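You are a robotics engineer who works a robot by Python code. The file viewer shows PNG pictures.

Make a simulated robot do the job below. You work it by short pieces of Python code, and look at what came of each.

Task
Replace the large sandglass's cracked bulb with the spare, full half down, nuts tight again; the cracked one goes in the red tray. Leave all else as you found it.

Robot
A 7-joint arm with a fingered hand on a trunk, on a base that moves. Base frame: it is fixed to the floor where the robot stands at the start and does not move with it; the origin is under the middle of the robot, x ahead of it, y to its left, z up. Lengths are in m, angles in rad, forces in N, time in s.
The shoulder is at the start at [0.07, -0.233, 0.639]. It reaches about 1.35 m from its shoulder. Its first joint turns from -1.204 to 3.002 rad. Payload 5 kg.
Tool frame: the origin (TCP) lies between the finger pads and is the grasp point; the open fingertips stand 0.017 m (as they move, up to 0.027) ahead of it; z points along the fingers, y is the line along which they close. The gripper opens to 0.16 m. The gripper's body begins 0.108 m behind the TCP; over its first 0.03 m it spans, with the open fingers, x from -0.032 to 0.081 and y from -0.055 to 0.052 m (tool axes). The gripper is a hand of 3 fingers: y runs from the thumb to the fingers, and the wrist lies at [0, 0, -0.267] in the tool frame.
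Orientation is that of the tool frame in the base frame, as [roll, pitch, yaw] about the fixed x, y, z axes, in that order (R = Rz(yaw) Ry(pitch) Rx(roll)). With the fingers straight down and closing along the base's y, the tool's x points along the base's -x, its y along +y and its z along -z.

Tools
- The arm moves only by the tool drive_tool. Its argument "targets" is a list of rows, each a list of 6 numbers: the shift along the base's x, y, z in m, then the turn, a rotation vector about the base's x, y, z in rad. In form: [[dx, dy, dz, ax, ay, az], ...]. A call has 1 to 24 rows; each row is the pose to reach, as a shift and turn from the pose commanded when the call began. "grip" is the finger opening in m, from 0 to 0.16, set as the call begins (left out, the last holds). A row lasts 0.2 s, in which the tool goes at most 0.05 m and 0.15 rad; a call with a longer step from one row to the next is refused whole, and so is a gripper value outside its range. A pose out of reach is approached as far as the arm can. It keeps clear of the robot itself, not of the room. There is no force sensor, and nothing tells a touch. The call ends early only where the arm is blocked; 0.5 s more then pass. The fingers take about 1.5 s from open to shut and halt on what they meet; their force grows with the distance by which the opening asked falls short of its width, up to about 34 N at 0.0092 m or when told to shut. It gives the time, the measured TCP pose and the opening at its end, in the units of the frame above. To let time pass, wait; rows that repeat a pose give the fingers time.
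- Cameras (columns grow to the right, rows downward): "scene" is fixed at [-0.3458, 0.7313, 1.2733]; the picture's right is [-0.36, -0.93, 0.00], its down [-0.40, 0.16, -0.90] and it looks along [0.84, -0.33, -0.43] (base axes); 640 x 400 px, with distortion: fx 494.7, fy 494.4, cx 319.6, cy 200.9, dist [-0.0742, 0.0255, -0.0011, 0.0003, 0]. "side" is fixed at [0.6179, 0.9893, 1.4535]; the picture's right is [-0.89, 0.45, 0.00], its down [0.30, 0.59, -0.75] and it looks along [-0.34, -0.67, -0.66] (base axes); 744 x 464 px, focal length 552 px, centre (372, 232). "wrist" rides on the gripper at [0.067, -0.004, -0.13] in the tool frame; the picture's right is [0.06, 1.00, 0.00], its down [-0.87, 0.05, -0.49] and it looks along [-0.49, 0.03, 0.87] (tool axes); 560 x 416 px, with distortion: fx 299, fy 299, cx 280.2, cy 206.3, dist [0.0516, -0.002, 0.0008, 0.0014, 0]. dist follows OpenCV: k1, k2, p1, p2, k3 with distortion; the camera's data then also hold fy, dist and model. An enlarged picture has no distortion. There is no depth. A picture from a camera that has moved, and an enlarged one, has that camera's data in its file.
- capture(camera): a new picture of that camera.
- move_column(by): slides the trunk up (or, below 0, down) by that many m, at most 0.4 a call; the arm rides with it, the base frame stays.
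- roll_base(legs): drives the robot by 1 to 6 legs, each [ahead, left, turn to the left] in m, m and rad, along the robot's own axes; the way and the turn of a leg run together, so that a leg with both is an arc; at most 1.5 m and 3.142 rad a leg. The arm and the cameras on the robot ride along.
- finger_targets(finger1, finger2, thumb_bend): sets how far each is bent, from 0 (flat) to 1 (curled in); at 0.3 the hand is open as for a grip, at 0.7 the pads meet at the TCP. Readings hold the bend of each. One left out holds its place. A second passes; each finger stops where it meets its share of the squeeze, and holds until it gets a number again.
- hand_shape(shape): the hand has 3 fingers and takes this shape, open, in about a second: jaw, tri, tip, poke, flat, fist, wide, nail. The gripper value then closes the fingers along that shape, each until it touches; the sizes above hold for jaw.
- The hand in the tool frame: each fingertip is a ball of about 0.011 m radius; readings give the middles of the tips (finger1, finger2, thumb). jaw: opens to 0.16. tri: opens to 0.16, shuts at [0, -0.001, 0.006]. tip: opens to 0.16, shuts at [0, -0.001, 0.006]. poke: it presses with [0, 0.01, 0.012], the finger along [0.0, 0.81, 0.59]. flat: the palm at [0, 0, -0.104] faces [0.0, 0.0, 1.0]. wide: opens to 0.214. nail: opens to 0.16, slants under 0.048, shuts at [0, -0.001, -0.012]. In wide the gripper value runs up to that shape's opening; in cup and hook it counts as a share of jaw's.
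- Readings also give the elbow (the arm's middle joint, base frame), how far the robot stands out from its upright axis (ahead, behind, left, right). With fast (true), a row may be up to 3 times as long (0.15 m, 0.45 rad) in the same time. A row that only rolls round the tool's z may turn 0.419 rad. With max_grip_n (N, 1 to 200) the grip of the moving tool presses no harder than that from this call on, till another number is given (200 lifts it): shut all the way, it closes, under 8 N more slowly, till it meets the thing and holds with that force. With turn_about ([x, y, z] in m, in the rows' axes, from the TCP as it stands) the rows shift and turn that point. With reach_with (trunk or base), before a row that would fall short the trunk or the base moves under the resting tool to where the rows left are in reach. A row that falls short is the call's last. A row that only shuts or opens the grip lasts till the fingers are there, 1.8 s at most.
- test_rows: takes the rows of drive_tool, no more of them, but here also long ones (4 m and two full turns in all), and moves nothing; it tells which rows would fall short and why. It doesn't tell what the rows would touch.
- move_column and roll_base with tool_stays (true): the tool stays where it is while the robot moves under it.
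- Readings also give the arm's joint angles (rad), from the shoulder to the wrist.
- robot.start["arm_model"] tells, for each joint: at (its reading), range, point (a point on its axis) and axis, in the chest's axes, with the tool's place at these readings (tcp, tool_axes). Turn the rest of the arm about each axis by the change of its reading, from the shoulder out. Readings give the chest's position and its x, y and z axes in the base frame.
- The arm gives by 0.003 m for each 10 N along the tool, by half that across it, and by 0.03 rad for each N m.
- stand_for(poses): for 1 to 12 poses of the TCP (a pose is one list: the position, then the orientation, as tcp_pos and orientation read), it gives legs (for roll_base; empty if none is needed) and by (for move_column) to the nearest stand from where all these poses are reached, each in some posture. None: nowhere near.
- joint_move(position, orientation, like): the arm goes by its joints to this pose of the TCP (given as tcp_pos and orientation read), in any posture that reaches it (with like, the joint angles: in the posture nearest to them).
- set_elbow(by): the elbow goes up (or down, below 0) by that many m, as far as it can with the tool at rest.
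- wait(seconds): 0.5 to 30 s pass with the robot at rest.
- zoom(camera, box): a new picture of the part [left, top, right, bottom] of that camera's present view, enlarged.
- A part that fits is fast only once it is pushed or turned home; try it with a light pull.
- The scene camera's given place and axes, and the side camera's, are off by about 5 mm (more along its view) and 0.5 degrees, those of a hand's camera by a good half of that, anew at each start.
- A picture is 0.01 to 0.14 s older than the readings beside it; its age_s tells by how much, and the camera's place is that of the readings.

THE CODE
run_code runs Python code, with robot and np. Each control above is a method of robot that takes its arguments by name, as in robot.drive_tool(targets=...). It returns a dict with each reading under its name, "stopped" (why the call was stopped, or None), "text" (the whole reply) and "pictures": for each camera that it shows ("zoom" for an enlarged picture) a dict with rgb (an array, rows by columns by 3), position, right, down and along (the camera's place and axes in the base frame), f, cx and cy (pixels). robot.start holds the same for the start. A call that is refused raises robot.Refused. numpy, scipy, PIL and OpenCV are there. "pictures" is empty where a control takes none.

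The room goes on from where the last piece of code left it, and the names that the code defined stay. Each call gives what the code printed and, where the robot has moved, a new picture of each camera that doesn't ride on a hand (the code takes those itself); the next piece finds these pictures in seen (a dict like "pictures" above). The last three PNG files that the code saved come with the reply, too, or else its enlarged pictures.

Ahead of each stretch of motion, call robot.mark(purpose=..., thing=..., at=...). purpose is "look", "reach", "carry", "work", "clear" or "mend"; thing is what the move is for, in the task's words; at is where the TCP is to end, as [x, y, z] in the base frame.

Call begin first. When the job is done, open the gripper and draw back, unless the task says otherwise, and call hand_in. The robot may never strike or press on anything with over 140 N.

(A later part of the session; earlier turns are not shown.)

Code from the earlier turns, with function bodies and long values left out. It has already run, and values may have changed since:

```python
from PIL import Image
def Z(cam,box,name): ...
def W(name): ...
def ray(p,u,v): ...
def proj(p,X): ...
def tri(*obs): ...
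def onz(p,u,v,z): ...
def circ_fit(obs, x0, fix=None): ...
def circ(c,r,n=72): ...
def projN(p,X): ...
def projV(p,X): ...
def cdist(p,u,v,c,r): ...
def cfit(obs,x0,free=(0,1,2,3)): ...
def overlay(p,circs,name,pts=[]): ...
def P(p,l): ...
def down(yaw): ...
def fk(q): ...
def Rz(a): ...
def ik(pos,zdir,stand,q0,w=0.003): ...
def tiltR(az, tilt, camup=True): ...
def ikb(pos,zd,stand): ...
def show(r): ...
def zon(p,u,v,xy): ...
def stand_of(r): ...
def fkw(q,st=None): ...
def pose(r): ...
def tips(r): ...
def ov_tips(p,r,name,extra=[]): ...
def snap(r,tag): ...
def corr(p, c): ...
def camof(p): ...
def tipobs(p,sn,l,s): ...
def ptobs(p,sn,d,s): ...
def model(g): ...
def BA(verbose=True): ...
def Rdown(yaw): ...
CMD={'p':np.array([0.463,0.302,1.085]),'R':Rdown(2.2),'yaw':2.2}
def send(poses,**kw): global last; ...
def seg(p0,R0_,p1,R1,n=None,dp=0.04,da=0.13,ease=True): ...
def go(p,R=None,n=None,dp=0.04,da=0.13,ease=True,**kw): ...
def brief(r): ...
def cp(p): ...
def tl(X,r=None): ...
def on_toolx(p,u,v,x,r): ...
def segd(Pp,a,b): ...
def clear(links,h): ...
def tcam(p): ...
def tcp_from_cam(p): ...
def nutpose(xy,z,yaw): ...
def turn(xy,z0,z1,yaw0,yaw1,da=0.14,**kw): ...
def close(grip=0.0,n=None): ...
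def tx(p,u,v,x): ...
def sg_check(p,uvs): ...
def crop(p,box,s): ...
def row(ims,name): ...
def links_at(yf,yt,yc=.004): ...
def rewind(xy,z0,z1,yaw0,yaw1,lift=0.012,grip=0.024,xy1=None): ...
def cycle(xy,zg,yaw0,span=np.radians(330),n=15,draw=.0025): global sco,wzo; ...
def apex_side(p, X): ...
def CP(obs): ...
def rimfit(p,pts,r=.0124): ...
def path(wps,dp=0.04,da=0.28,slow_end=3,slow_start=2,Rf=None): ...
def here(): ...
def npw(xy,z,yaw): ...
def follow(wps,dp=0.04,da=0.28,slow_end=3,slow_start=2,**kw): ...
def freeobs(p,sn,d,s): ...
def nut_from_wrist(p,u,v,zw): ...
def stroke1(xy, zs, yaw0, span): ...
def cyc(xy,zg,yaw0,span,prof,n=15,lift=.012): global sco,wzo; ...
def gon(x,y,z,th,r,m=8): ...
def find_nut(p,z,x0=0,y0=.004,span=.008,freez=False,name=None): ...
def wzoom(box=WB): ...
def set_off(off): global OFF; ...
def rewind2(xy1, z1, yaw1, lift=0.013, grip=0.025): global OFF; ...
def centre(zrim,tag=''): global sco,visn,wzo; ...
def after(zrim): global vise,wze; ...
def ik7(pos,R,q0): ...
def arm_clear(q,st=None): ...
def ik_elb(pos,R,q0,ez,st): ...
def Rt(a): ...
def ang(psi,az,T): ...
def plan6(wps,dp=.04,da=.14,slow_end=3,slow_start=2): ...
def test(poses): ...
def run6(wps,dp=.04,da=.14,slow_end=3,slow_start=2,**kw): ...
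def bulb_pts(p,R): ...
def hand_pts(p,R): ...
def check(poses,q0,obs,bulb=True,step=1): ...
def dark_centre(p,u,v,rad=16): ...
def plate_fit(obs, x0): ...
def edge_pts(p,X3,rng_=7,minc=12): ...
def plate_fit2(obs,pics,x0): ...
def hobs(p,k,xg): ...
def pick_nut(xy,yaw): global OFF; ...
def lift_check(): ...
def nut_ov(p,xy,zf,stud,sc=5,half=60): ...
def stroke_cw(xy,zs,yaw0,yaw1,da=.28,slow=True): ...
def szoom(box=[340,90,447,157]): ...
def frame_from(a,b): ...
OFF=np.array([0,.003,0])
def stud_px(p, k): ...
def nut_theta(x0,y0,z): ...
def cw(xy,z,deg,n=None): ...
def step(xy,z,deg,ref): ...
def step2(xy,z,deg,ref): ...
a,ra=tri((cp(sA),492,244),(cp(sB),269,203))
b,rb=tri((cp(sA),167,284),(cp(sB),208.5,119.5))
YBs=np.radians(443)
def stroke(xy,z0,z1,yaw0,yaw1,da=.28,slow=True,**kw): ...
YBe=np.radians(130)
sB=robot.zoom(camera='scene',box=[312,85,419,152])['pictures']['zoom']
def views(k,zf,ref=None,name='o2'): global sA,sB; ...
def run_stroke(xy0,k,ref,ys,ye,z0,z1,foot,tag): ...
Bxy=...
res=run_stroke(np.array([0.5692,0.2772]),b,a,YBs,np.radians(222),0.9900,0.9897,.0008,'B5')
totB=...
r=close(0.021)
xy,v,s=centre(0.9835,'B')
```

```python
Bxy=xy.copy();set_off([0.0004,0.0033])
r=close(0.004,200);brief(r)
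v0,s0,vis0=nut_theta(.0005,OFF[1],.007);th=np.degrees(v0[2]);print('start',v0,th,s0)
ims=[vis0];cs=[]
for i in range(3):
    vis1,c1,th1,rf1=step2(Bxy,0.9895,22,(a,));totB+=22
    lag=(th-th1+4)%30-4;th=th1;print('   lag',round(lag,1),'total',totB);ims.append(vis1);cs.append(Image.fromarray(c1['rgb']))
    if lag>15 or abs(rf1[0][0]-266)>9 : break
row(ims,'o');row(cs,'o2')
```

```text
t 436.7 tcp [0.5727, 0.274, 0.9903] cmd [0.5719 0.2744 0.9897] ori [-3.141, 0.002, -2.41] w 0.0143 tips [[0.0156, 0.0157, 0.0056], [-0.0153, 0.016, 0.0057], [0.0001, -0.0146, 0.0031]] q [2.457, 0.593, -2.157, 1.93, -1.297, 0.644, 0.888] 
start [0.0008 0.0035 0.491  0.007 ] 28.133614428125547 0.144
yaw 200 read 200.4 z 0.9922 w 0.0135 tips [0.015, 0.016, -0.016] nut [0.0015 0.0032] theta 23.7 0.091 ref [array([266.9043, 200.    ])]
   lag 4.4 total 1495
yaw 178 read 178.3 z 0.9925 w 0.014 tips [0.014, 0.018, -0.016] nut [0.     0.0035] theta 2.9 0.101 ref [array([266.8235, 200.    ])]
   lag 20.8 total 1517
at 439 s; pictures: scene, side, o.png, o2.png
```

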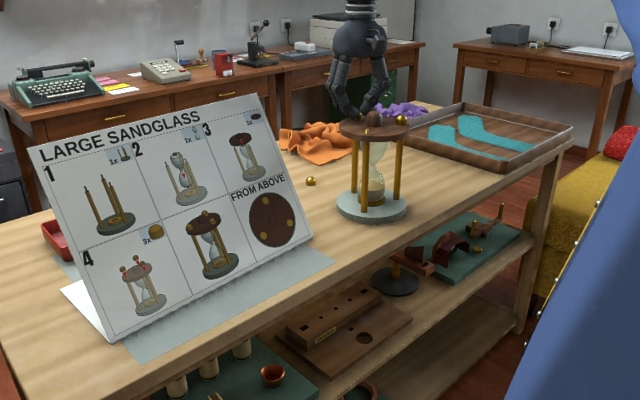

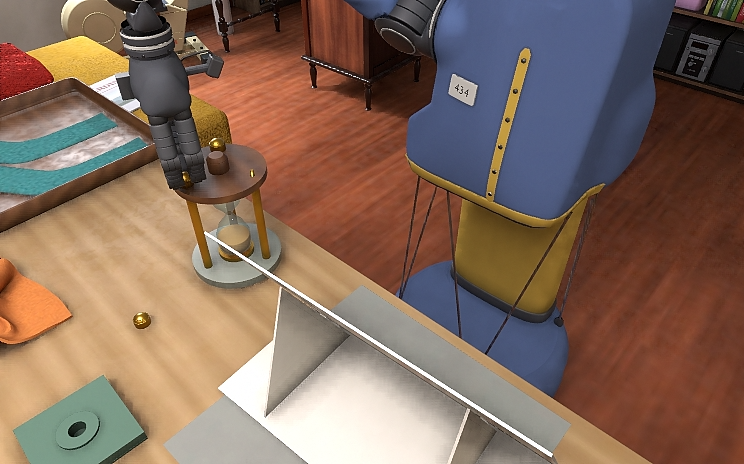

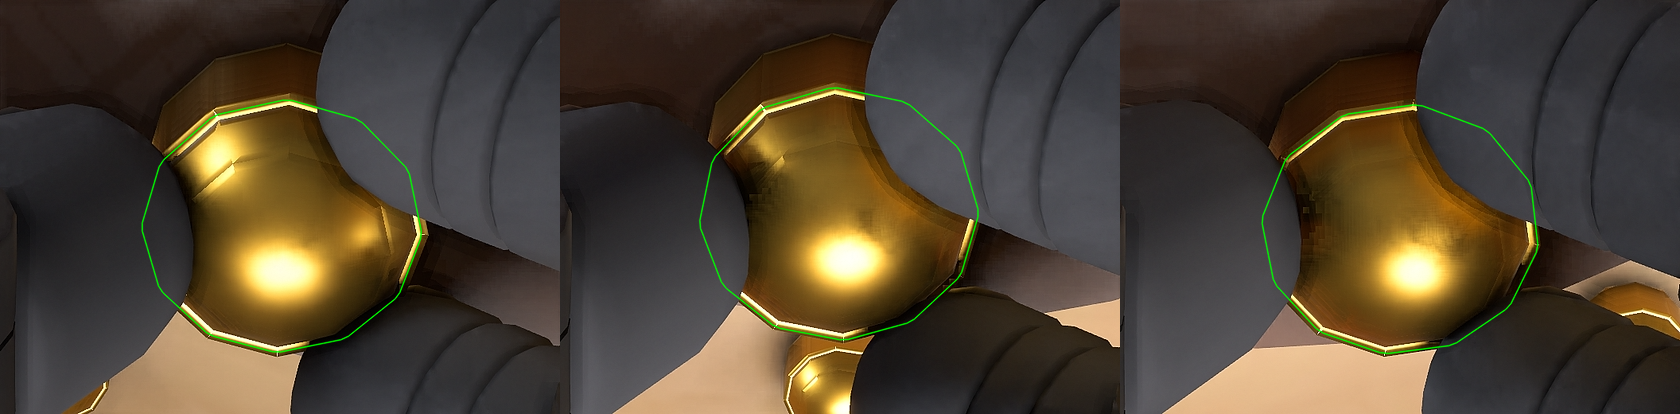

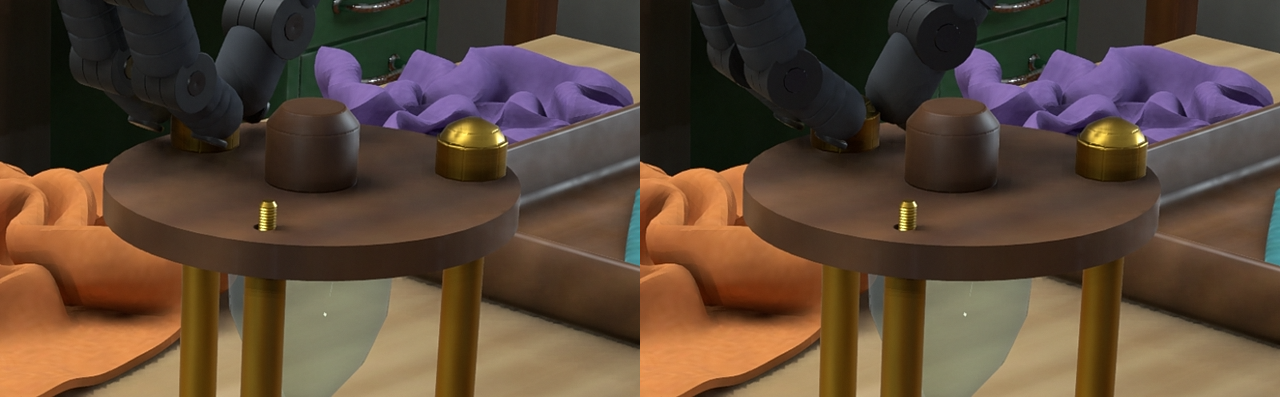

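```python
r=close(0.021)
xy,v,s=centre(0.9834,'B');print(np.degrees(v[2]));vn=visn
Bxy=xy.copy();set_off([v[0]*.5,(v[1]+.0035)/2])
r=close(0.004,200);brief(r)
v0,s0,vis0=nut_theta(.0005,OFF[1],.007);th=np.degrees(v0[2]);print('start',v0,th,s0)
vis1,c1,th1,rf1=step2(Bxy,0.9882,22,(a,));totB+=22
print('lag',(th-th1+4)%30-4)
row([vn,vis0,vis1],'o');Image.fromarray(c1['rgb']).save('o2.png')
```

```text
B nut in hand [-0.      0.0036  0.0262  0.0061] 0.248 centre [0.5697 0.2764]
1.5020104106583656
t 441.0 tcp [0.5679, 0.2713, 0.9932] cmd [0.5695 0.2728 0.9895] ori [3.141, 0.004, 3.104] w 0.0147 tips [[0.0143, 0.0157, 0.0048], [-0.0152, 0.0146, 0.0057], [-0.0002, -0.0124, 0.0021]] q [2.463, 0.595, -2.157, 1.937, -1.299, 0.646, 1.663] 
start [0.0006 0.0044 0.0366 0.007 ] 2.0943537702444797 0.061
yaw 156 read 156.2 z 0.9924 w 0.0135 tips [0.0131, 0.0169, -0.016] nut [0.001  0.0031] theta 11.4 0.074 ref [array([266.9558, 200.    ])]
lag 20.66864396115462
at 442 s; pictures: scene, side, o.png, o2.png
```

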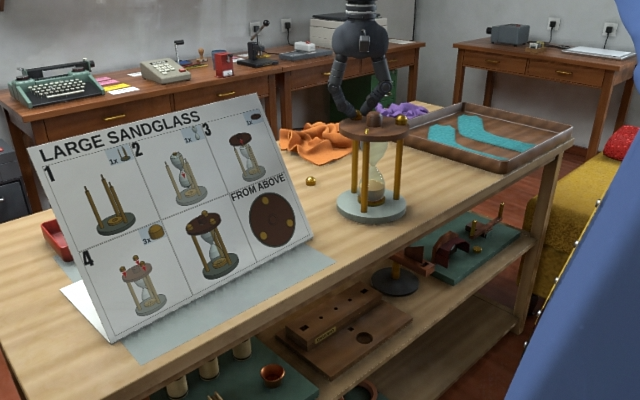

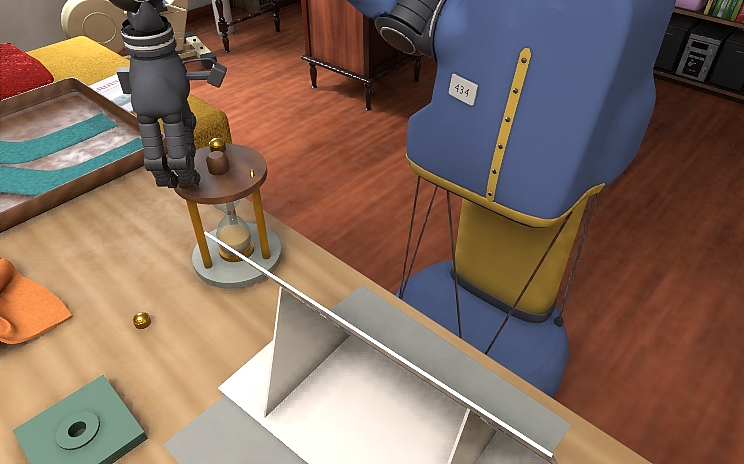

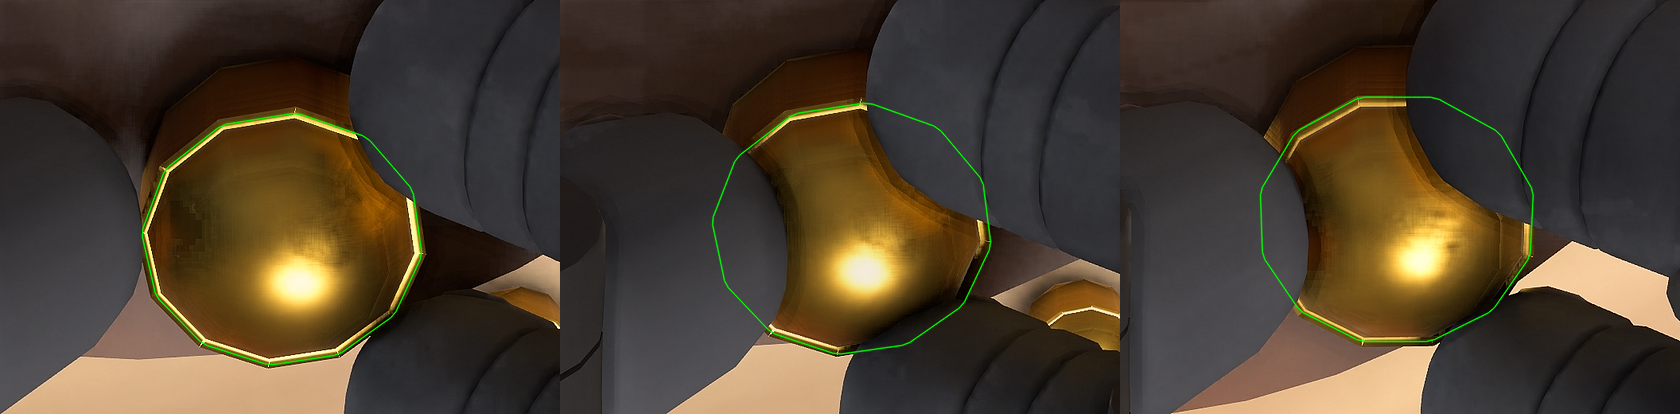

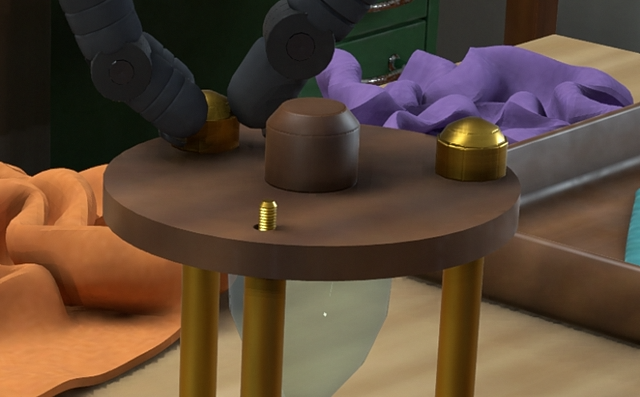

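```python
y0=CMD['yaw'];y1=np.radians(200);set_off([0.0,0.0036])
r=send([nutpose(Bxy,0.9905,y0)]*2+[nutpose(Bxy,0.9905,y0+(y1-y0)*k) for k in (.2,.5,.8)]+[nutpose(Bxy,0.9895,y1),nutpose(Bxy,0.9886,y1)],grip=0.024,fast=True);CMD['yaw']=y1;brief(r)
xy,v,s=centre(0.9834,'B');print(np.degrees(v[2]));vn=visn;c0=Image.fromarray(sco['rgb'])
Bxy=xy.copy();set_off([v[0]*.5,(v[1]+.0035)/2])
r=close(0.009,200);brief(r)
v0,s0,vis0=nut_theta(.0005,OFF[1],.006);th=np.degrees(v0[2]);print('start',v0,th,s0)
c1=robot.zoom(camera='scene',box=[322,95,429,162])['pictures']['zoom']
row([vn,vis0],'o');row([c0,Image.fromarray(c1['rgb'])],'o2')
```

```text
t 443.9 tcp [0.5709, 0.2726, 0.9883] cmd [0.5709 0.273  0.9886] ori [3.138, -0.002, -2.795] w 0.0233 tips [[0.0152, 0.0202, 0.0056], [-0.0153, 0.0207, 0.006], [-0.0004, -0.0214, 0.0037]] q [2.517, 0.564, -2.25, 1.944, -1.203, 0.675, 1.299] 
B nut in hand [0.0005 0.0035 0.4165 0.0052] 0.319 centre [0.5692 0.2761]
23.86626314670739
t 444.6 tcp [0.5711, 0.2725, 0.988] cmd [0.5709 0.273  0.9886] ori [3.14, -0.002, -2.797] w 0.0186 tips [[0.0152, 0.018, 0.0051], [-0.0153, 0.0181, 0.0065], [-0.0003, -0.0171, 0.0044]] q [2.517, 0.562, -2.251, 1.944, -1.204, 0.674, 1.299] 
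start [0.0001 0.0035 0.4167 0.006 ] 23.874461245219564 0.188
at 445 s; pictures: scene, side, o.png, o2.png
```

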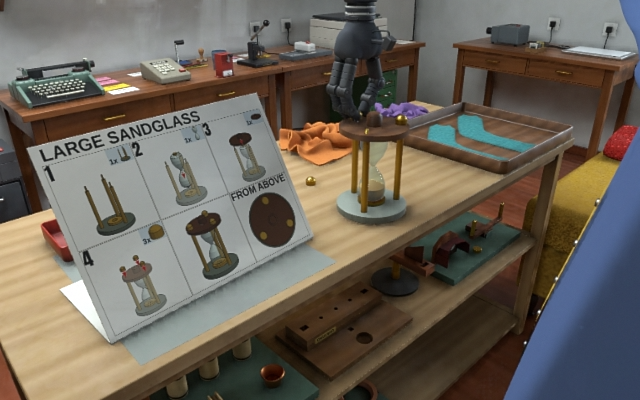

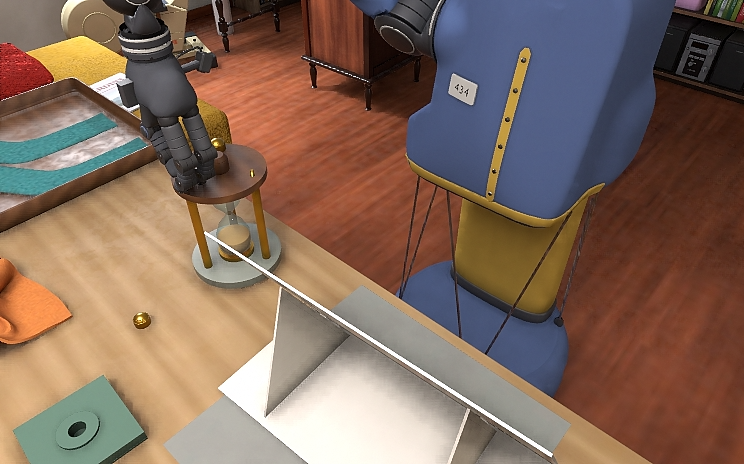

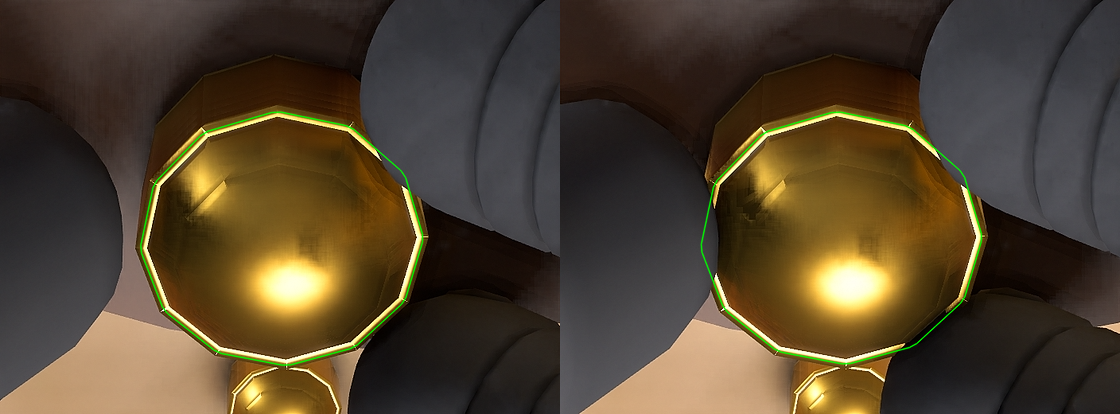

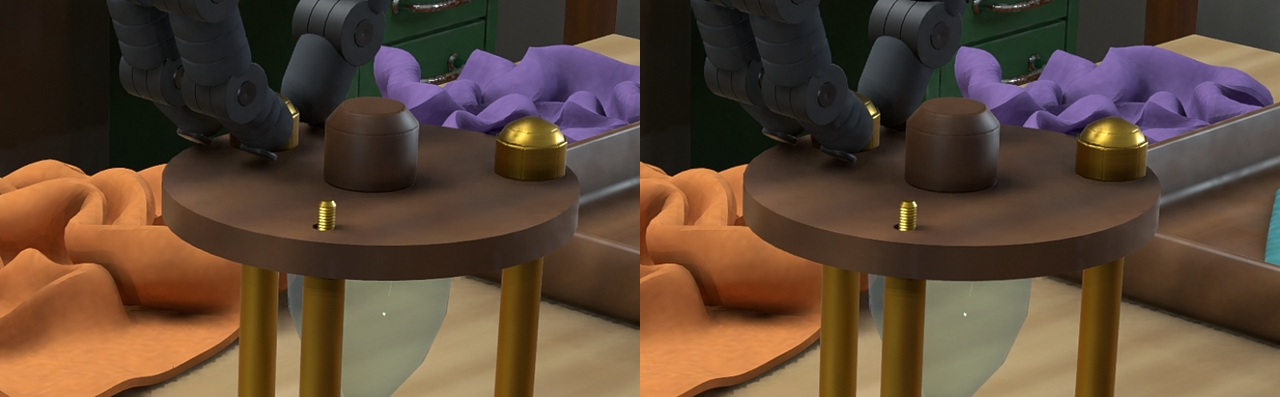

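```python
y0=CMD['yaw']
r=send([nutpose(Bxy,0.9882,y0)]*2+[nutpose(Bxy,0.9880,y0-np.radians(d)) for d in (6,13,20)],grip=0.005);CMD['yaw']=y0-np.radians(20);brief(r);print(np.degrees(r['orientation'][2])%360)
v1,s1,vis1=nut_theta(.0005,OFF[1],.006);print(v1,np.degrees(v1[2]),s1,'lag',(th-np.degrees(v1[2])+4)%30-4)
c2=robot.zoom(camera='scene',box=[322,95,429,162])['pictures']['zoom'];print(stud_px(c1,a),stud_px(c2,a))
row([vis0,vis1],'o');row([Image.fromarray(c1['rgb']),Image.fromarray(c2['rgb'])],'o2')
```

```text
t 446.0 tcp [0.5699, 0.2723, 0.9896] cmd [0.5695 0.2726 0.988 ] ori [-3.139, -0.003, -3.129] w 0.0171 tips [[0.0146, 0.0166, 0.0045], [-0.0154, 0.0172, 0.0048], [-0.0002, -0.0145, 0.0033]] q [2.498, 0.571, -2.222, 1.941, -1.236, 0.667, 1.625] 
180.7215059035654
[0.0004 0.0042 0.3766 0.006 ] 21.57933644566819 0.135 lag 2.295124799551374
[266.776 200.   ] [266.8542 200.    ]
at 446 s; pictures: scene, side, o.png, o2.png
```

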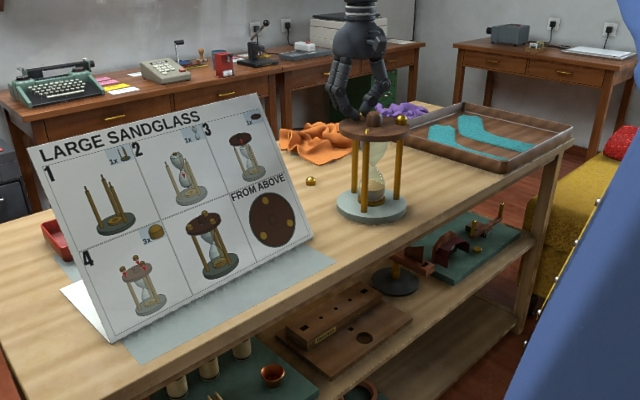

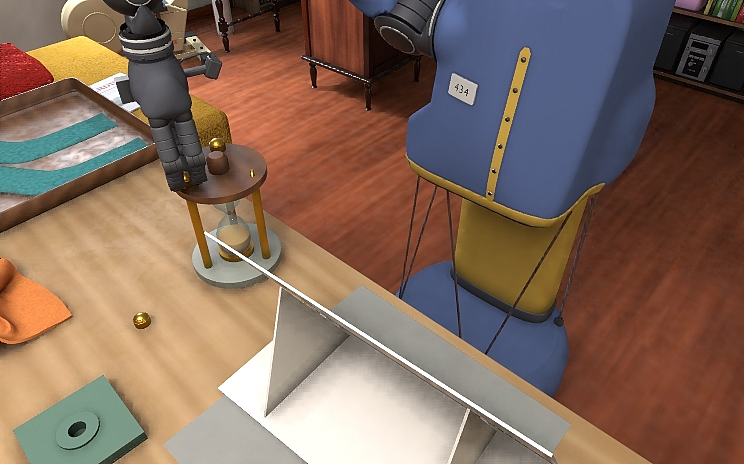

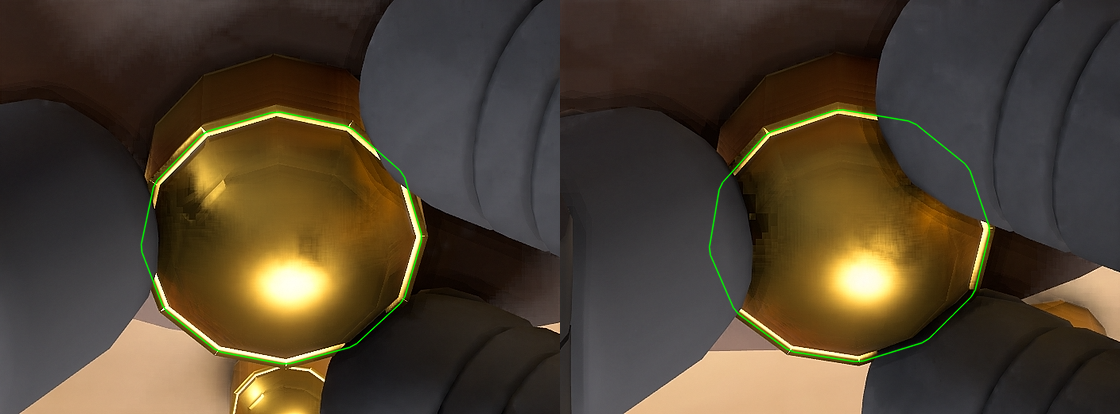

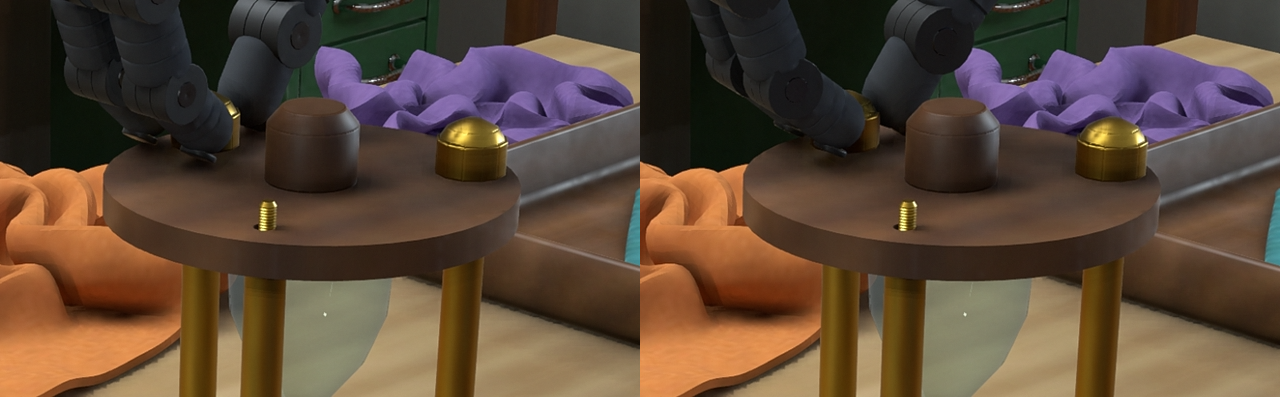

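```python
def tstep(xy,z,deg,th,ref,**kw):
    y0=CMD['yaw'];n=max(2,int(np.ceil(deg/7.5)))
    r=send([nutpose(xy,z,y0-np.radians(deg)*(i+1)/n) for i in range(n)],**kw);CMD['yaw']=y0-np.radians(deg)
    v,s,vis=nut_theta(.0005,OFF[1],.006);t1=np.degrees(v[2]);lag=(th-t1+4)%30-4
    c=robot.zoom(camera='scene',box=[322,95,429,162])['pictures']['zoom']
    ry=np.degrees(r['orientation'][2]);dy=(ry-np.degrees(CMD['yaw'])+180)%360-180
    print('yaw',round(np.degrees(CMD['yaw'])),'wind-up',round(dy,2),'z',r['tcp_pos'][2],'w',r['width'],'tips',[t[1:] for t in r['fingertips']],'nut',v[:2],'theta',round(t1,1),s,'LAG',round(lag,1),'ref',None if ref is None else stud_px(c,ref))
    return t1,lag,vis,Image.fromarray(c['rgb'])
th=np.degrees(v1[2]);ims=[vis1];cs=[]
th,lag,vis,c=tstep(Bxy,0.9875,15,th,a);ims.append(vis);cs.append(c)
if lag<8:
    th,lag,vis,c=tstep(Bxy,0.9875,15,th,a);ims.append(vis);cs.append(c)
row(ims,'o');row(cs,'o2')
```

```text
yaw 165 wind-up 0.13 z 0.9922 w 0.0159 tips [[0.0135, 0.0036], [0.0172, 0.0048], [-0.012, 0.0017]] nut [0.0005 0.0037] theta 10.9 0.052 LAG 10.7 ref [266.8021 200.    ]
at 447 s; pictures: scene, side, o.png, o2.png
```

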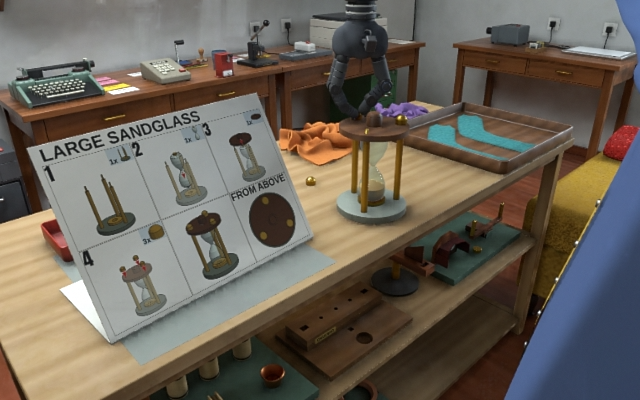

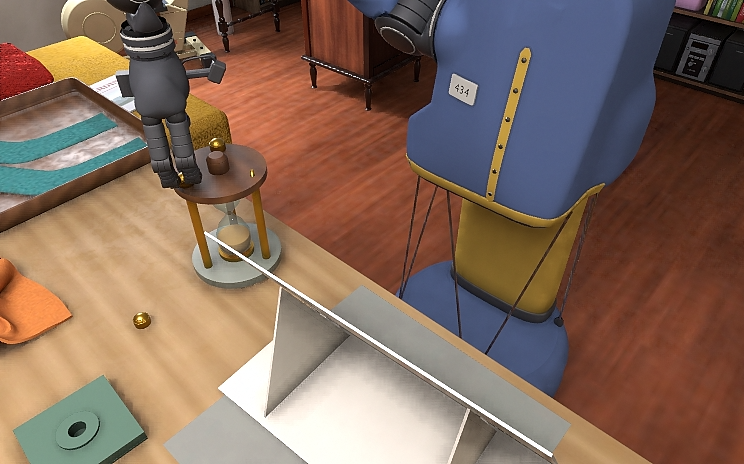

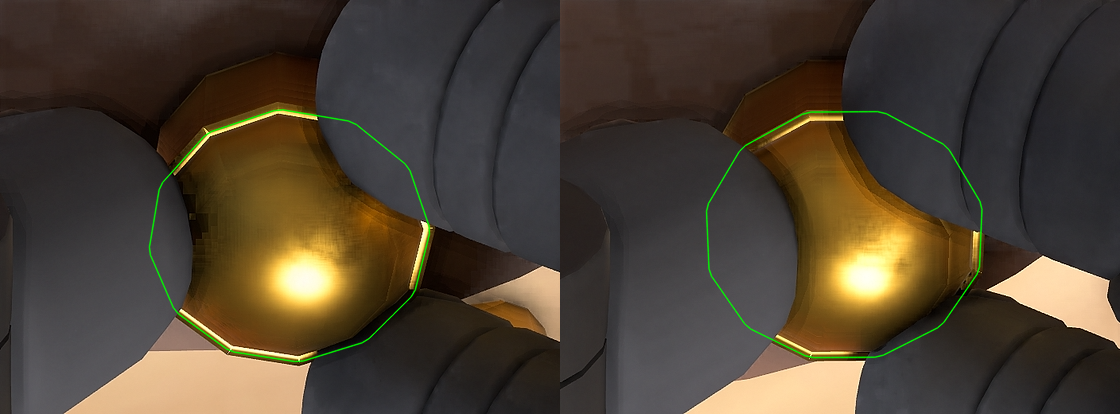

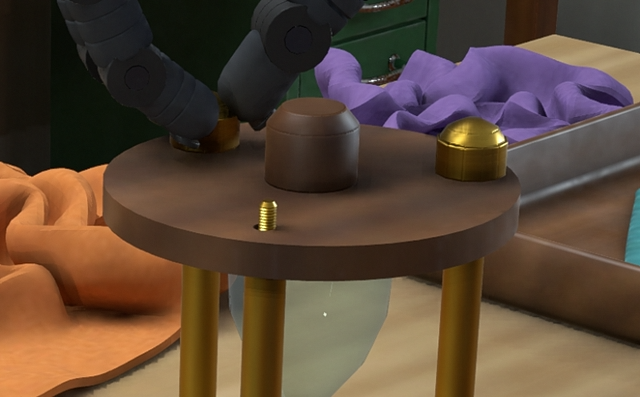

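```python
def lowgrip(xy,tag,yaw=None,zlow=0.9882):
    global Rlast
    y0=CMD['yaw'];y1=y0 if yaw is None else yaw;set_off([0.0,0.0036])
    n=int(np.ceil(abs(y1-y0)/.25))
    ps=[nutpose(xy,0.9900,y0)]*2+[nutpose(xy,0.9903,y0+(y1-y0)*(i+1)/n) for i in range(n)]+[nutpose(xy,zlow,y1)]
    r=send(ps,grip=0.024,fast=True);CMD['yaw']=y1;brief(r)
    xy,v,s=centre(0.9834,tag);vn=visn;print('open theta',np.degrees(v[2]))
    set_off([v[0]*.5,(v[1]+.0035)/2])
    r=close(0.009,200);brief(r)
    v0,s0,vis0=nut_theta(.0005,OFF[1],.006);print('start',v0,np.degrees(v0[2]),s0)
    return xy,np.degrees(v0[2]),vis0
Bxy,th,vis0=lowgrip(Bxy,'B')
send([nutpose(Bxy,0.9870,CMD['yaw'])],grip=0.005)
th,lag,vis,c=tstep(Bxy,0.9862,16,th,a)
row([vis0,vis],'o');c.save('o2.png')
```

```text
t 447.9 tcp [0.5676, 0.2728, 0.9915] cmd [0.5683 0.2726 0.9882] ori [3.141, -0.005, 2.881] w 0.0229 tips [[0.0145, 0.0146, 0.0036], [-0.015, 0.0215, 0.0049], [-0.0003, -0.015, 0.0007]] q [2.487, 0.583, -2.197, 1.943, -1.257, 0.665, 1.895] 
B nut in hand [0.0009 0.0038 0.1782 0.0048] 0.089 centre [0.5685 0.2766]
open theta 10.210913708851274
t 448.6 tcp [0.5677, 0.2742, 0.9904] cmd [0.5683 0.2726 0.9882] ori [3.139, -0.005, 2.881] w 0.02 tips [[0.0145, 0.0138, 0.0058], [-0.0153, 0.0204, 0.0048], [0.0001, -0.018, 0.0027]] q [2.487, 0.583, -2.197, 1.943, -1.255, 0.663, 1.897] 
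start [-0.0008  0.0035  0.2017  0.006 ] 11.553781017471184 0.215
yaw 149 wind-up 0.2 z 0.9916 w 0.0156 tips [[0.0081, 0.0024], [0.0194, 0.0041], [-0.017, 0.0027]] nut [-0.0016  0.0033] theta 21.9 0.085 LAG 19.7 ref [253.4611 199.    ]
at 450 s; pictures: scene, side, o.png, o2.png
```

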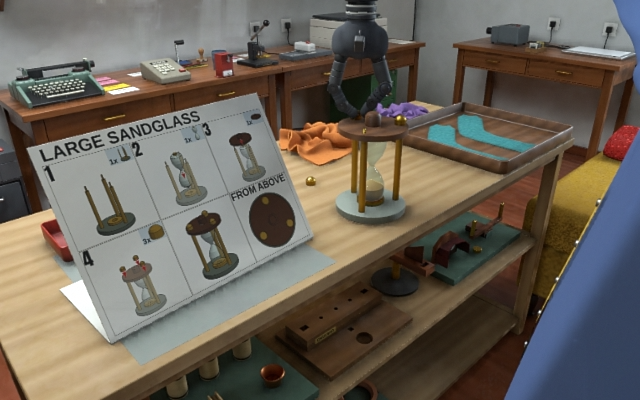

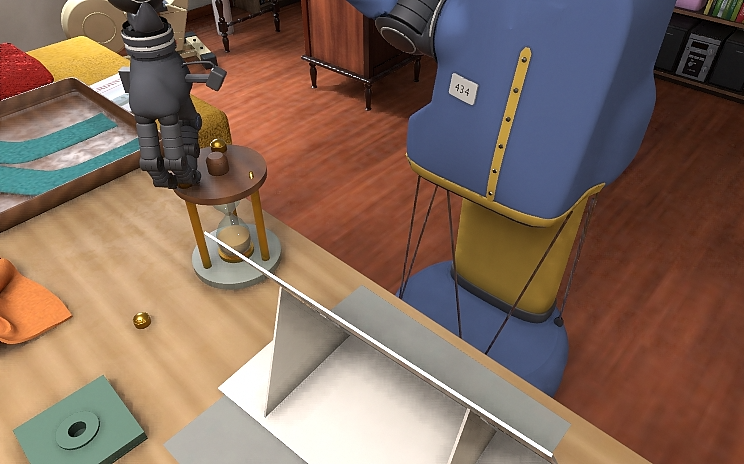

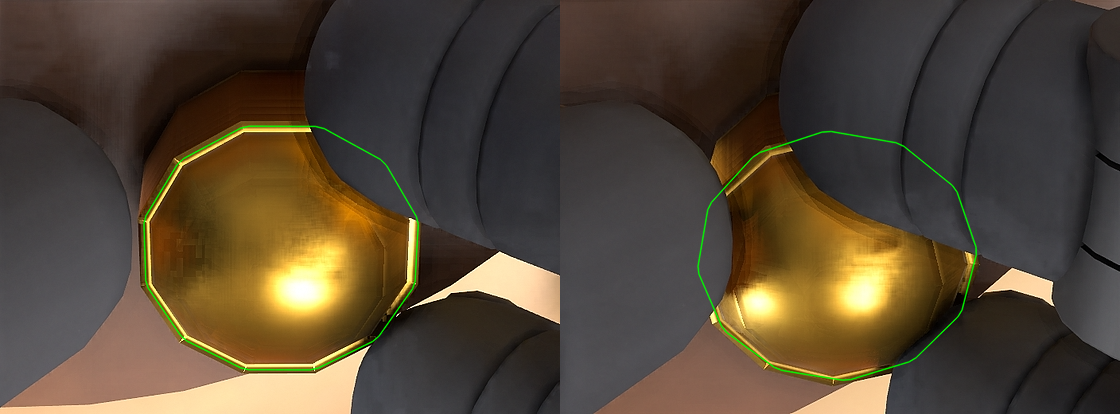

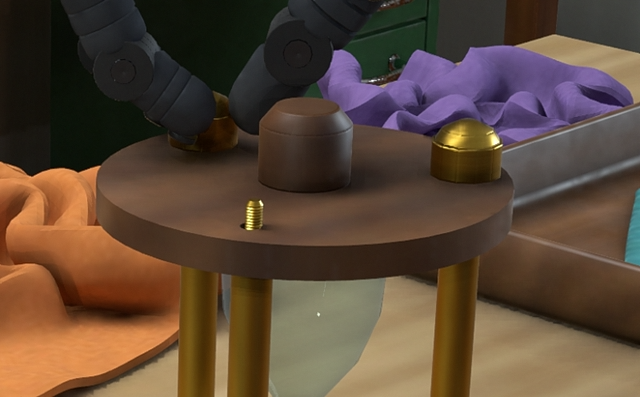

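```python
robot.mark(purpose='mend',thing='second nut',at=[float(Bxy[0]),float(Bxy[1]),0.9885])
def lowopen(xy,y1,zlow=0.9885,zup=0.996):
    y0=CMD['yaw'];xy0=set_off([0.0,0.0036])
    n=max(2,int(np.ceil(abs(y1-y0)/.3)))
    ps=[nutpose(xy0,0.9915,y0),nutpose(xy0,0.993,y0),nutpose(xy0,zup-.001,y0)]+[nutpose(xy0+(xy-xy0)*(i+1)/n,zup,y0+(y1-y0)*(i+1)/n) for i in range(n)]+[nutpose(xy,z,y1) for z in (0.992,0.9895,zlow)]
    r=send(ps,grip=0.025,fast=True);CMD['yaw']=y1;brief(r);return r
r=lowopen(Bxy,np.radians(205))
xy,v,s=centre(0.9834,'B');print(np.degrees(v[2]),stud_px(sco,a))
row([visn,Image.fromarray(sco['rgb'])],'o')
```

```text
t 452.7 tcp [0.5701, 0.274, 0.9892] cmd [0.57   0.2733 0.9885] ori [-3.141, -0.002, -2.706] w 0.0256 tips [[0.0156, 0.023, 0.0062], [-0.0148, 0.0233, 0.006], [0.0002, -0.0237, 0.0057]] q [2.52, 0.559, -2.257, 1.944, -1.199, 0.679, 1.211] 
B nut in hand [-0.002   0.0022  0.4041  0.0051] 0.368 centre [0.5709 0.2762]
23.15116153841698 [311.8109 199.    ]
at 453 s; pictures: scene, side, o.png
```

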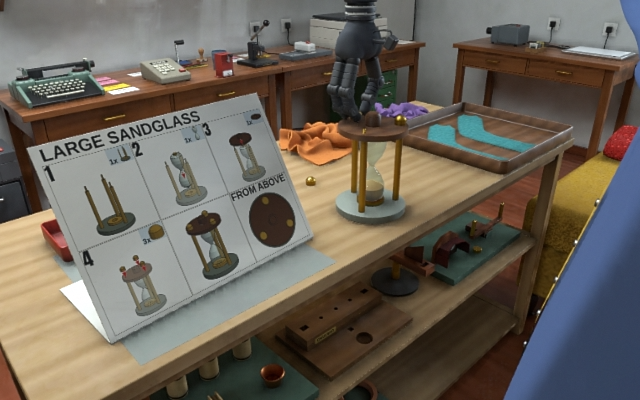

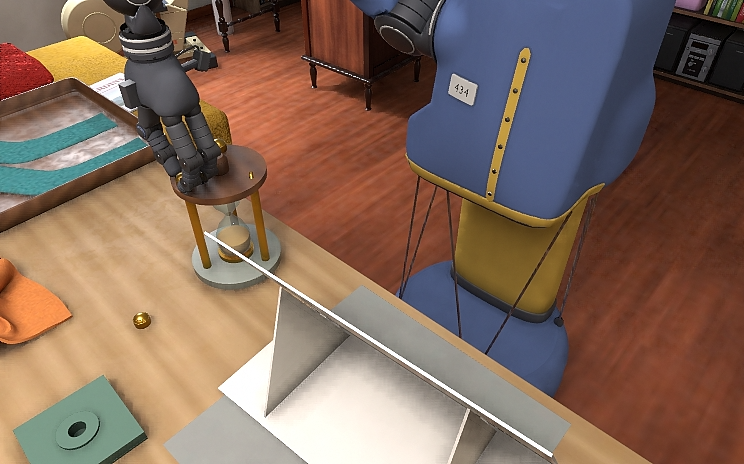

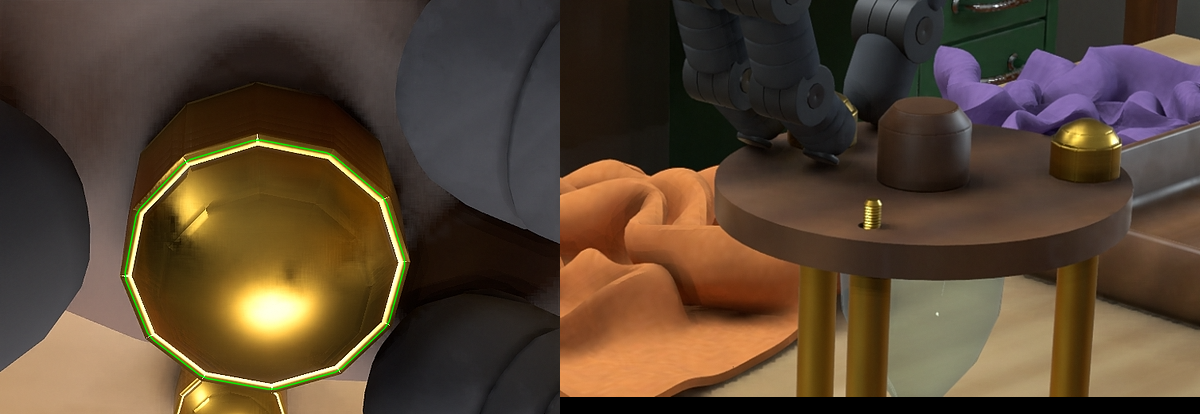

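```python
Bxy=xy.copy();set_off([0.0002,0.0035])
robot.mark(purpose='work',thing='second nut',at=[float(Bxy[0]),float(Bxy[1]),0.988])
send([nutpose(Bxy,0.9887,CMD['yaw'])])
r=close(0.009,200);brief(r)
v0,s0,vis0=nut_theta(.0005,OFF[1],.006);th=np.degrees(v0[2]);print('start',v0,th,s0)
c0=robot.zoom(camera='scene',box=[322,95,429,162])['pictures']['zoom'];print(stud_px(c0,a))
if r['width']>.0165:
    th,lag,vis,c=tstep(Bxy,0.9876,18,th,a,grip=0.006)
    row([vis0,vis],'o');row([Image.fromarray(c0['rgb']),c],'o2')
else: vis0.save('o.png')
```

```text
t 454.5 tcp [0.5727, 0.2724, 0.9893] cmd [0.5726 0.2731 0.9887] ori [3.139, -0.002, -2.712] w 0.0175 tips [[0.0151, 0.0178, 0.0051], [-0.0149, 0.0171, 0.0049], [-0.0006, -0.0167, 0.0026]] q [2.519, 0.559, -2.258, 1.939, -1.201, 0.679, 1.208] 
start [0.0001 0.004  0.3969 0.006 ] 22.74251188841171 0.095
[252.7526 199.    ]
yaw 187 wind-up 0.2 z 0.9906 w 0.0152 tips [[0.0154, 0.005], [0.0155, 0.0047], [-0.0139, 0.0015]] nut [0.0011 0.0039] theta 6.0 0.077 LAG 16.8 ref [252.8325 199.    ]
at 456 s; pictures: scene, side, o.png, o2.png
```

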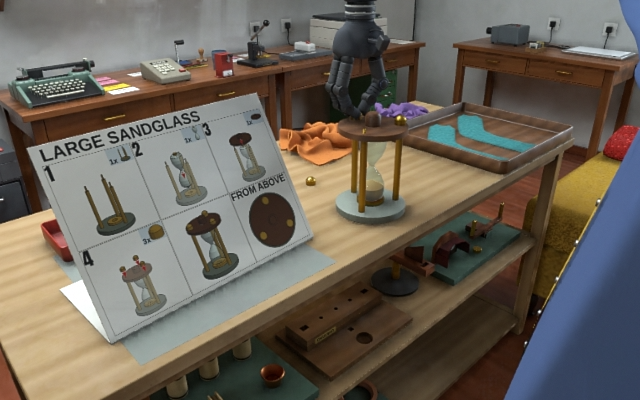

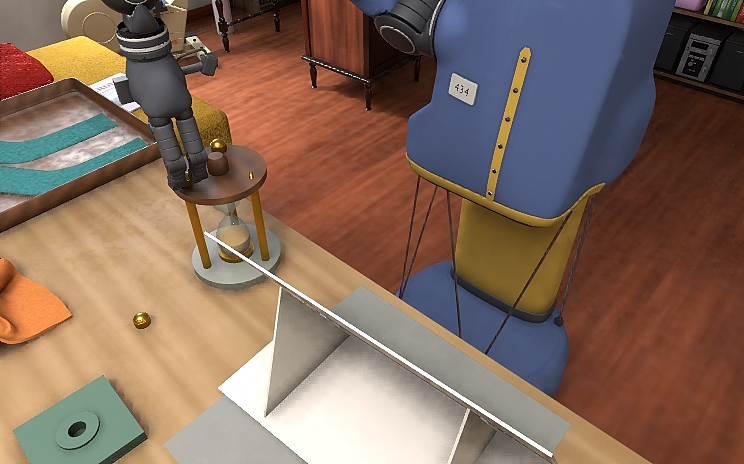

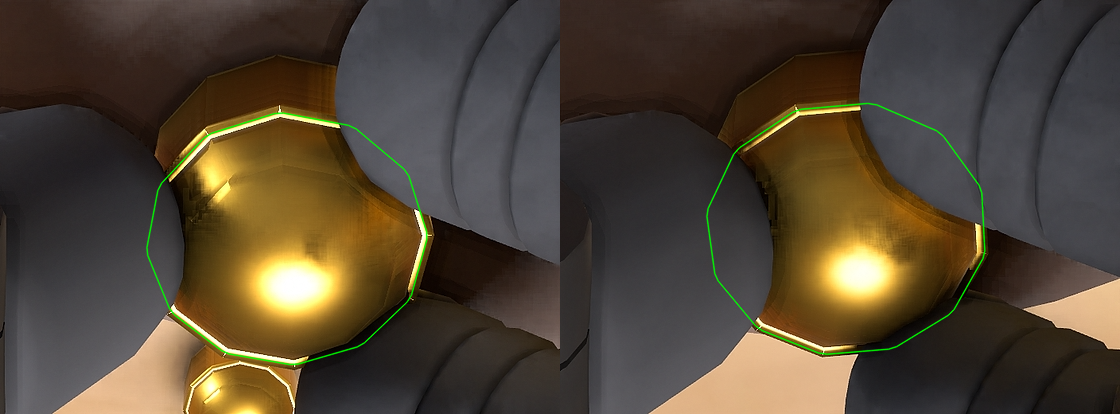

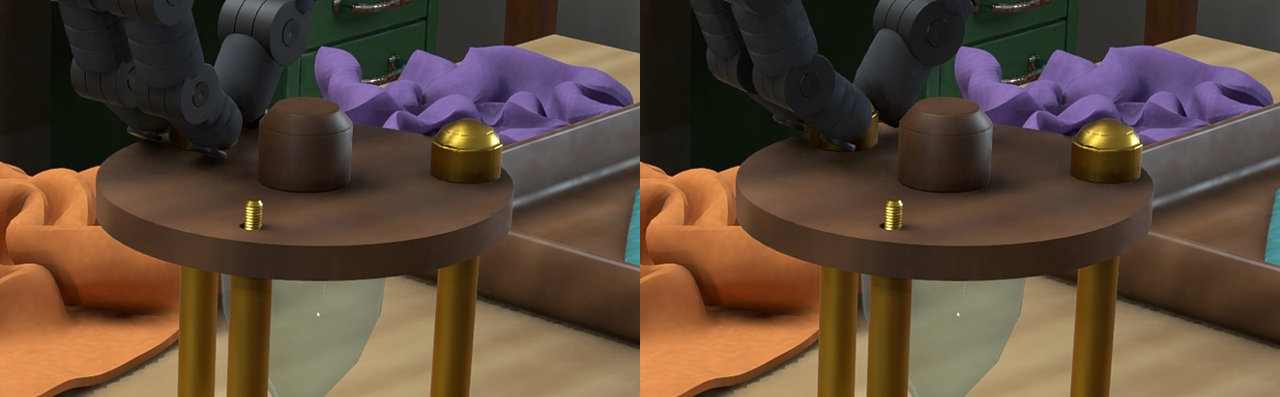

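```python
sA=Z('side',[165,120,289,215],'s1');sB=Z('scene',[322,95,429,162],'s2')
for k in (a,b): print(proj(cp(sA),k),proj(cp(sB),k))
print(stud_px(sB,a+[0,.003,0]))
```

```text
[492.2185 244.7345] [269.3802 202.3958]
[167.0697 284.2242] [208.6019 119.332 ]
[252.7877 199.    ]
at 456 s; pictures: s1.png, s2.png
```

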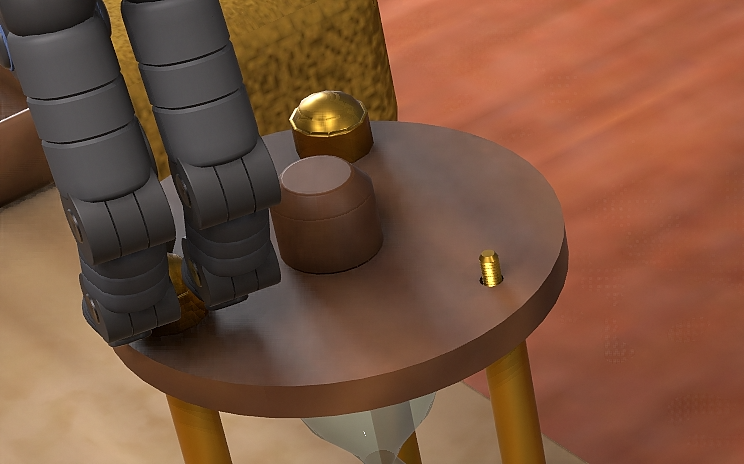

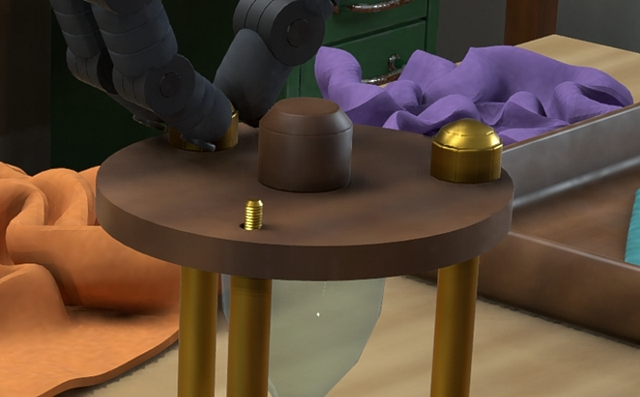

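```python
c_old,_=tri((cp(sA),325,109),(cp(sB),475,141));c_new,_=tri((cp(sA),329,114.5),(cp(sB),466,143));print(c_old,c_new)
a,ra=tri((cp(sA),488,253.5),(cp(sB),253.5,202));print(a,ra)
Cxy=np.array([0.5035,0.2042])+(c_new-c_old)[:2];print(Cxy)
robot.mark(purpose='reach',thing='nut on the right post',at=[float(Cxy[0]),float(Cxy[1]),0.9887])
y0=CMD['yaw'];xy0=set_off([0.0,0.0036])
send([nutpose(xy0,0.9912,y0),nutpose(xy0,0.9925,y0),nutpose(xy0,0.997,y0)],grip=0.026)
Y=np.radians(285)
r=follow([npw(xy0,1.018,y0+.1),npw((xy0+Cxy)/2+[.006,-.006],1.028,np.radians(235)),npw(Cxy,1.018,Y-.1),npw(Cxy,1.000,Y)],slow_start=1,slow_end=2);brief(r)
wz=wzoom([230,125,340,220]);v,s,vis=find_nut(wz,CMD['p'][2]-0.9834);print(v,s,np.degrees(v[2]))
Cxy=(CMD['p']+CMD['R']@[v[0],v[1],0])[:2];print(Cxy);vis.save('o.png')
```

```text
[0.5009 0.2037 0.9837] [0.5005 0.2074 0.9835]
[0.4766 0.3016 0.9804] [0.0002, 0.0002]
[0.5032 0.2079]
t 459.0 tcp [0.5058, 0.2085, 1.0008] cmd [0.5066 0.2089 1.    ] ori [-3.141, 0.001, -1.308] w 0.0267 tips [[0.0141, 0.0225, 0.0062], [-0.0146, 0.0237, 0.0063], [0.0004, -0.0251, 0.0051]] q [2.625, 0.679, -2.246, 2.129, -1.23, 0.688, -0.129] 
[-0.0009  0.0041  0.523   0.0166] 0.276 29.967954741142044
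[0.5025 0.2087]
at 459 s; pictures: scene, side, o.png
```

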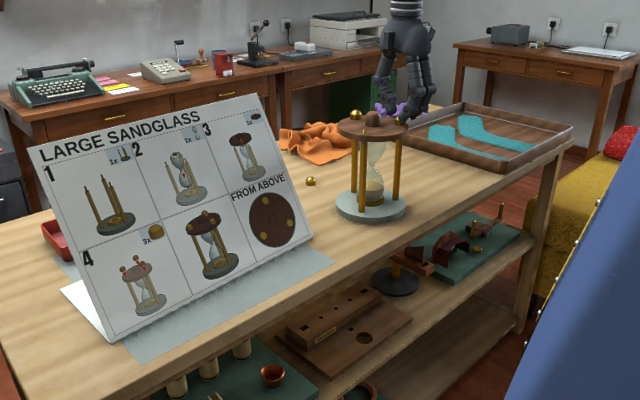

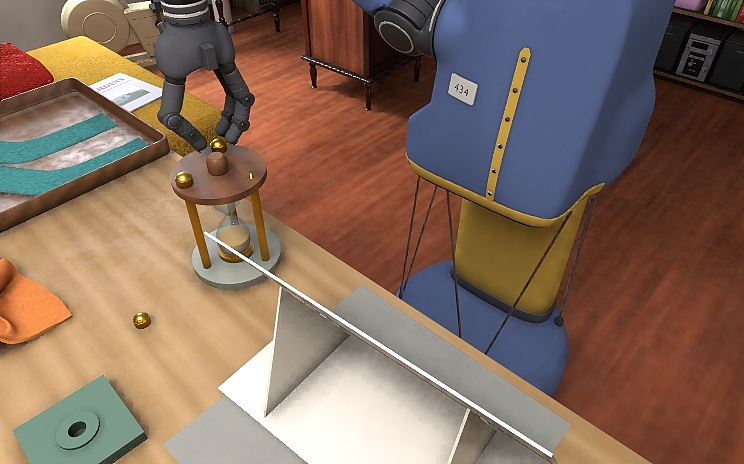

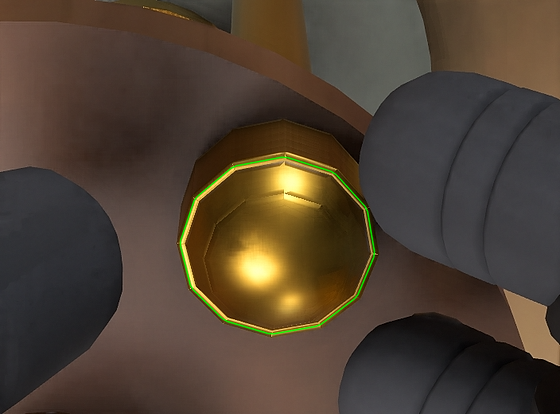

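```python
set_off([0.0002,0.0036])
r=send([nutpose(Cxy,z,Y) for z in (0.995,0.9905,0.9884)]);brief(r)
xy,v,s=centre(0.9834,'C');th=np.degrees(v[2]);print(th);vn=visn;c0=Image.fromarray(sco['rgb'])
def snug(xy,v,th,deg,ref,z0=0.9882,z1=0.9872,grip=0.007):
    set_off([v[0]*.5,(v[1]+.0035)/2]);y0=CMD['yaw'];n=int(np.ceil(deg/7.5))
    r=send([nutpose(xy,z0,y0)]*4+[nutpose(xy,z0+(z1-z0)*(i+1)/n,y0-np.radians(deg)*(i+1)/n) for i in range(n)],grip=grip,max_grip_n=200);CMD['yaw']=y0-np.radians(deg)
    v,s,vis=nut_theta(.0005,OFF[1],.006);t1=np.degrees(v[2]);lag=(th-t1+4)%30-4
    c=robot.zoom(camera='scene',box=[322,95,429,162])['pictures']['zoom']
    ry=np.degrees(r['orientation'][2]);dy=(ry-np.degrees(CMD['yaw'])+180)%360-180
    print('yaw',round(np.degrees(CMD['yaw'])),'wind-up',round(dy,2),'z',r['tcp_pos'][2],'w',r['width'],'tips',[t[1:] for t in r['fingertips']],'nut',v[:2],'theta',round(t1,1),s,'LAG',round(lag,1),'ref',None if ref is None else stud_px(c,ref))
    return t1,lag,vis,Image.fromarray(c['rgb'])
if abs(v[0])<.0016 and abs(v[1]-.0036)<.0016:
    Cxy=xy.copy()
    robot.mark(purpose='work',thing='nut on the right post',at=[float(Cxy[0]),float(Cxy[1]),0.988])
    th,lag,vis,c=snug(Cxy,v,th,22,a)
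    row([vn,vis],'o');row([c0,c],'o2')
else: vn.save('o.png')
```

```text
t 460.1 tcp [0.505, 0.2099, 0.9903] cmd [0.5059 0.2098 0.9884] ori [3.14, 0.001, -1.308] w 0.0267 tips [[0.0141, 0.0225, 0.0062], [-0.0146, 0.0237, 0.0063], [0.0004, -0.0251, 0.0051]] q [2.611, 0.682, -2.243, 2.142, -1.222, 0.67, -0.113] 
C nut in hand [0.0014 0.0031 0.5176 0.005 ] 0.235 centre [0.5032 0.2077]
29.654525419010636
yaw 263 wind-up 0.06 z 0.9901 w 0.0158 tips [[0.0157, 0.0049], [0.0161, 0.0046], [-0.0126, 0.0022]] nut [0.     0.0044] theta 10.5 0.11 LAG 19.2 ref [253.3696 199.    ]
at 462 s; pictures: scene, side, o.png, o2.png
```

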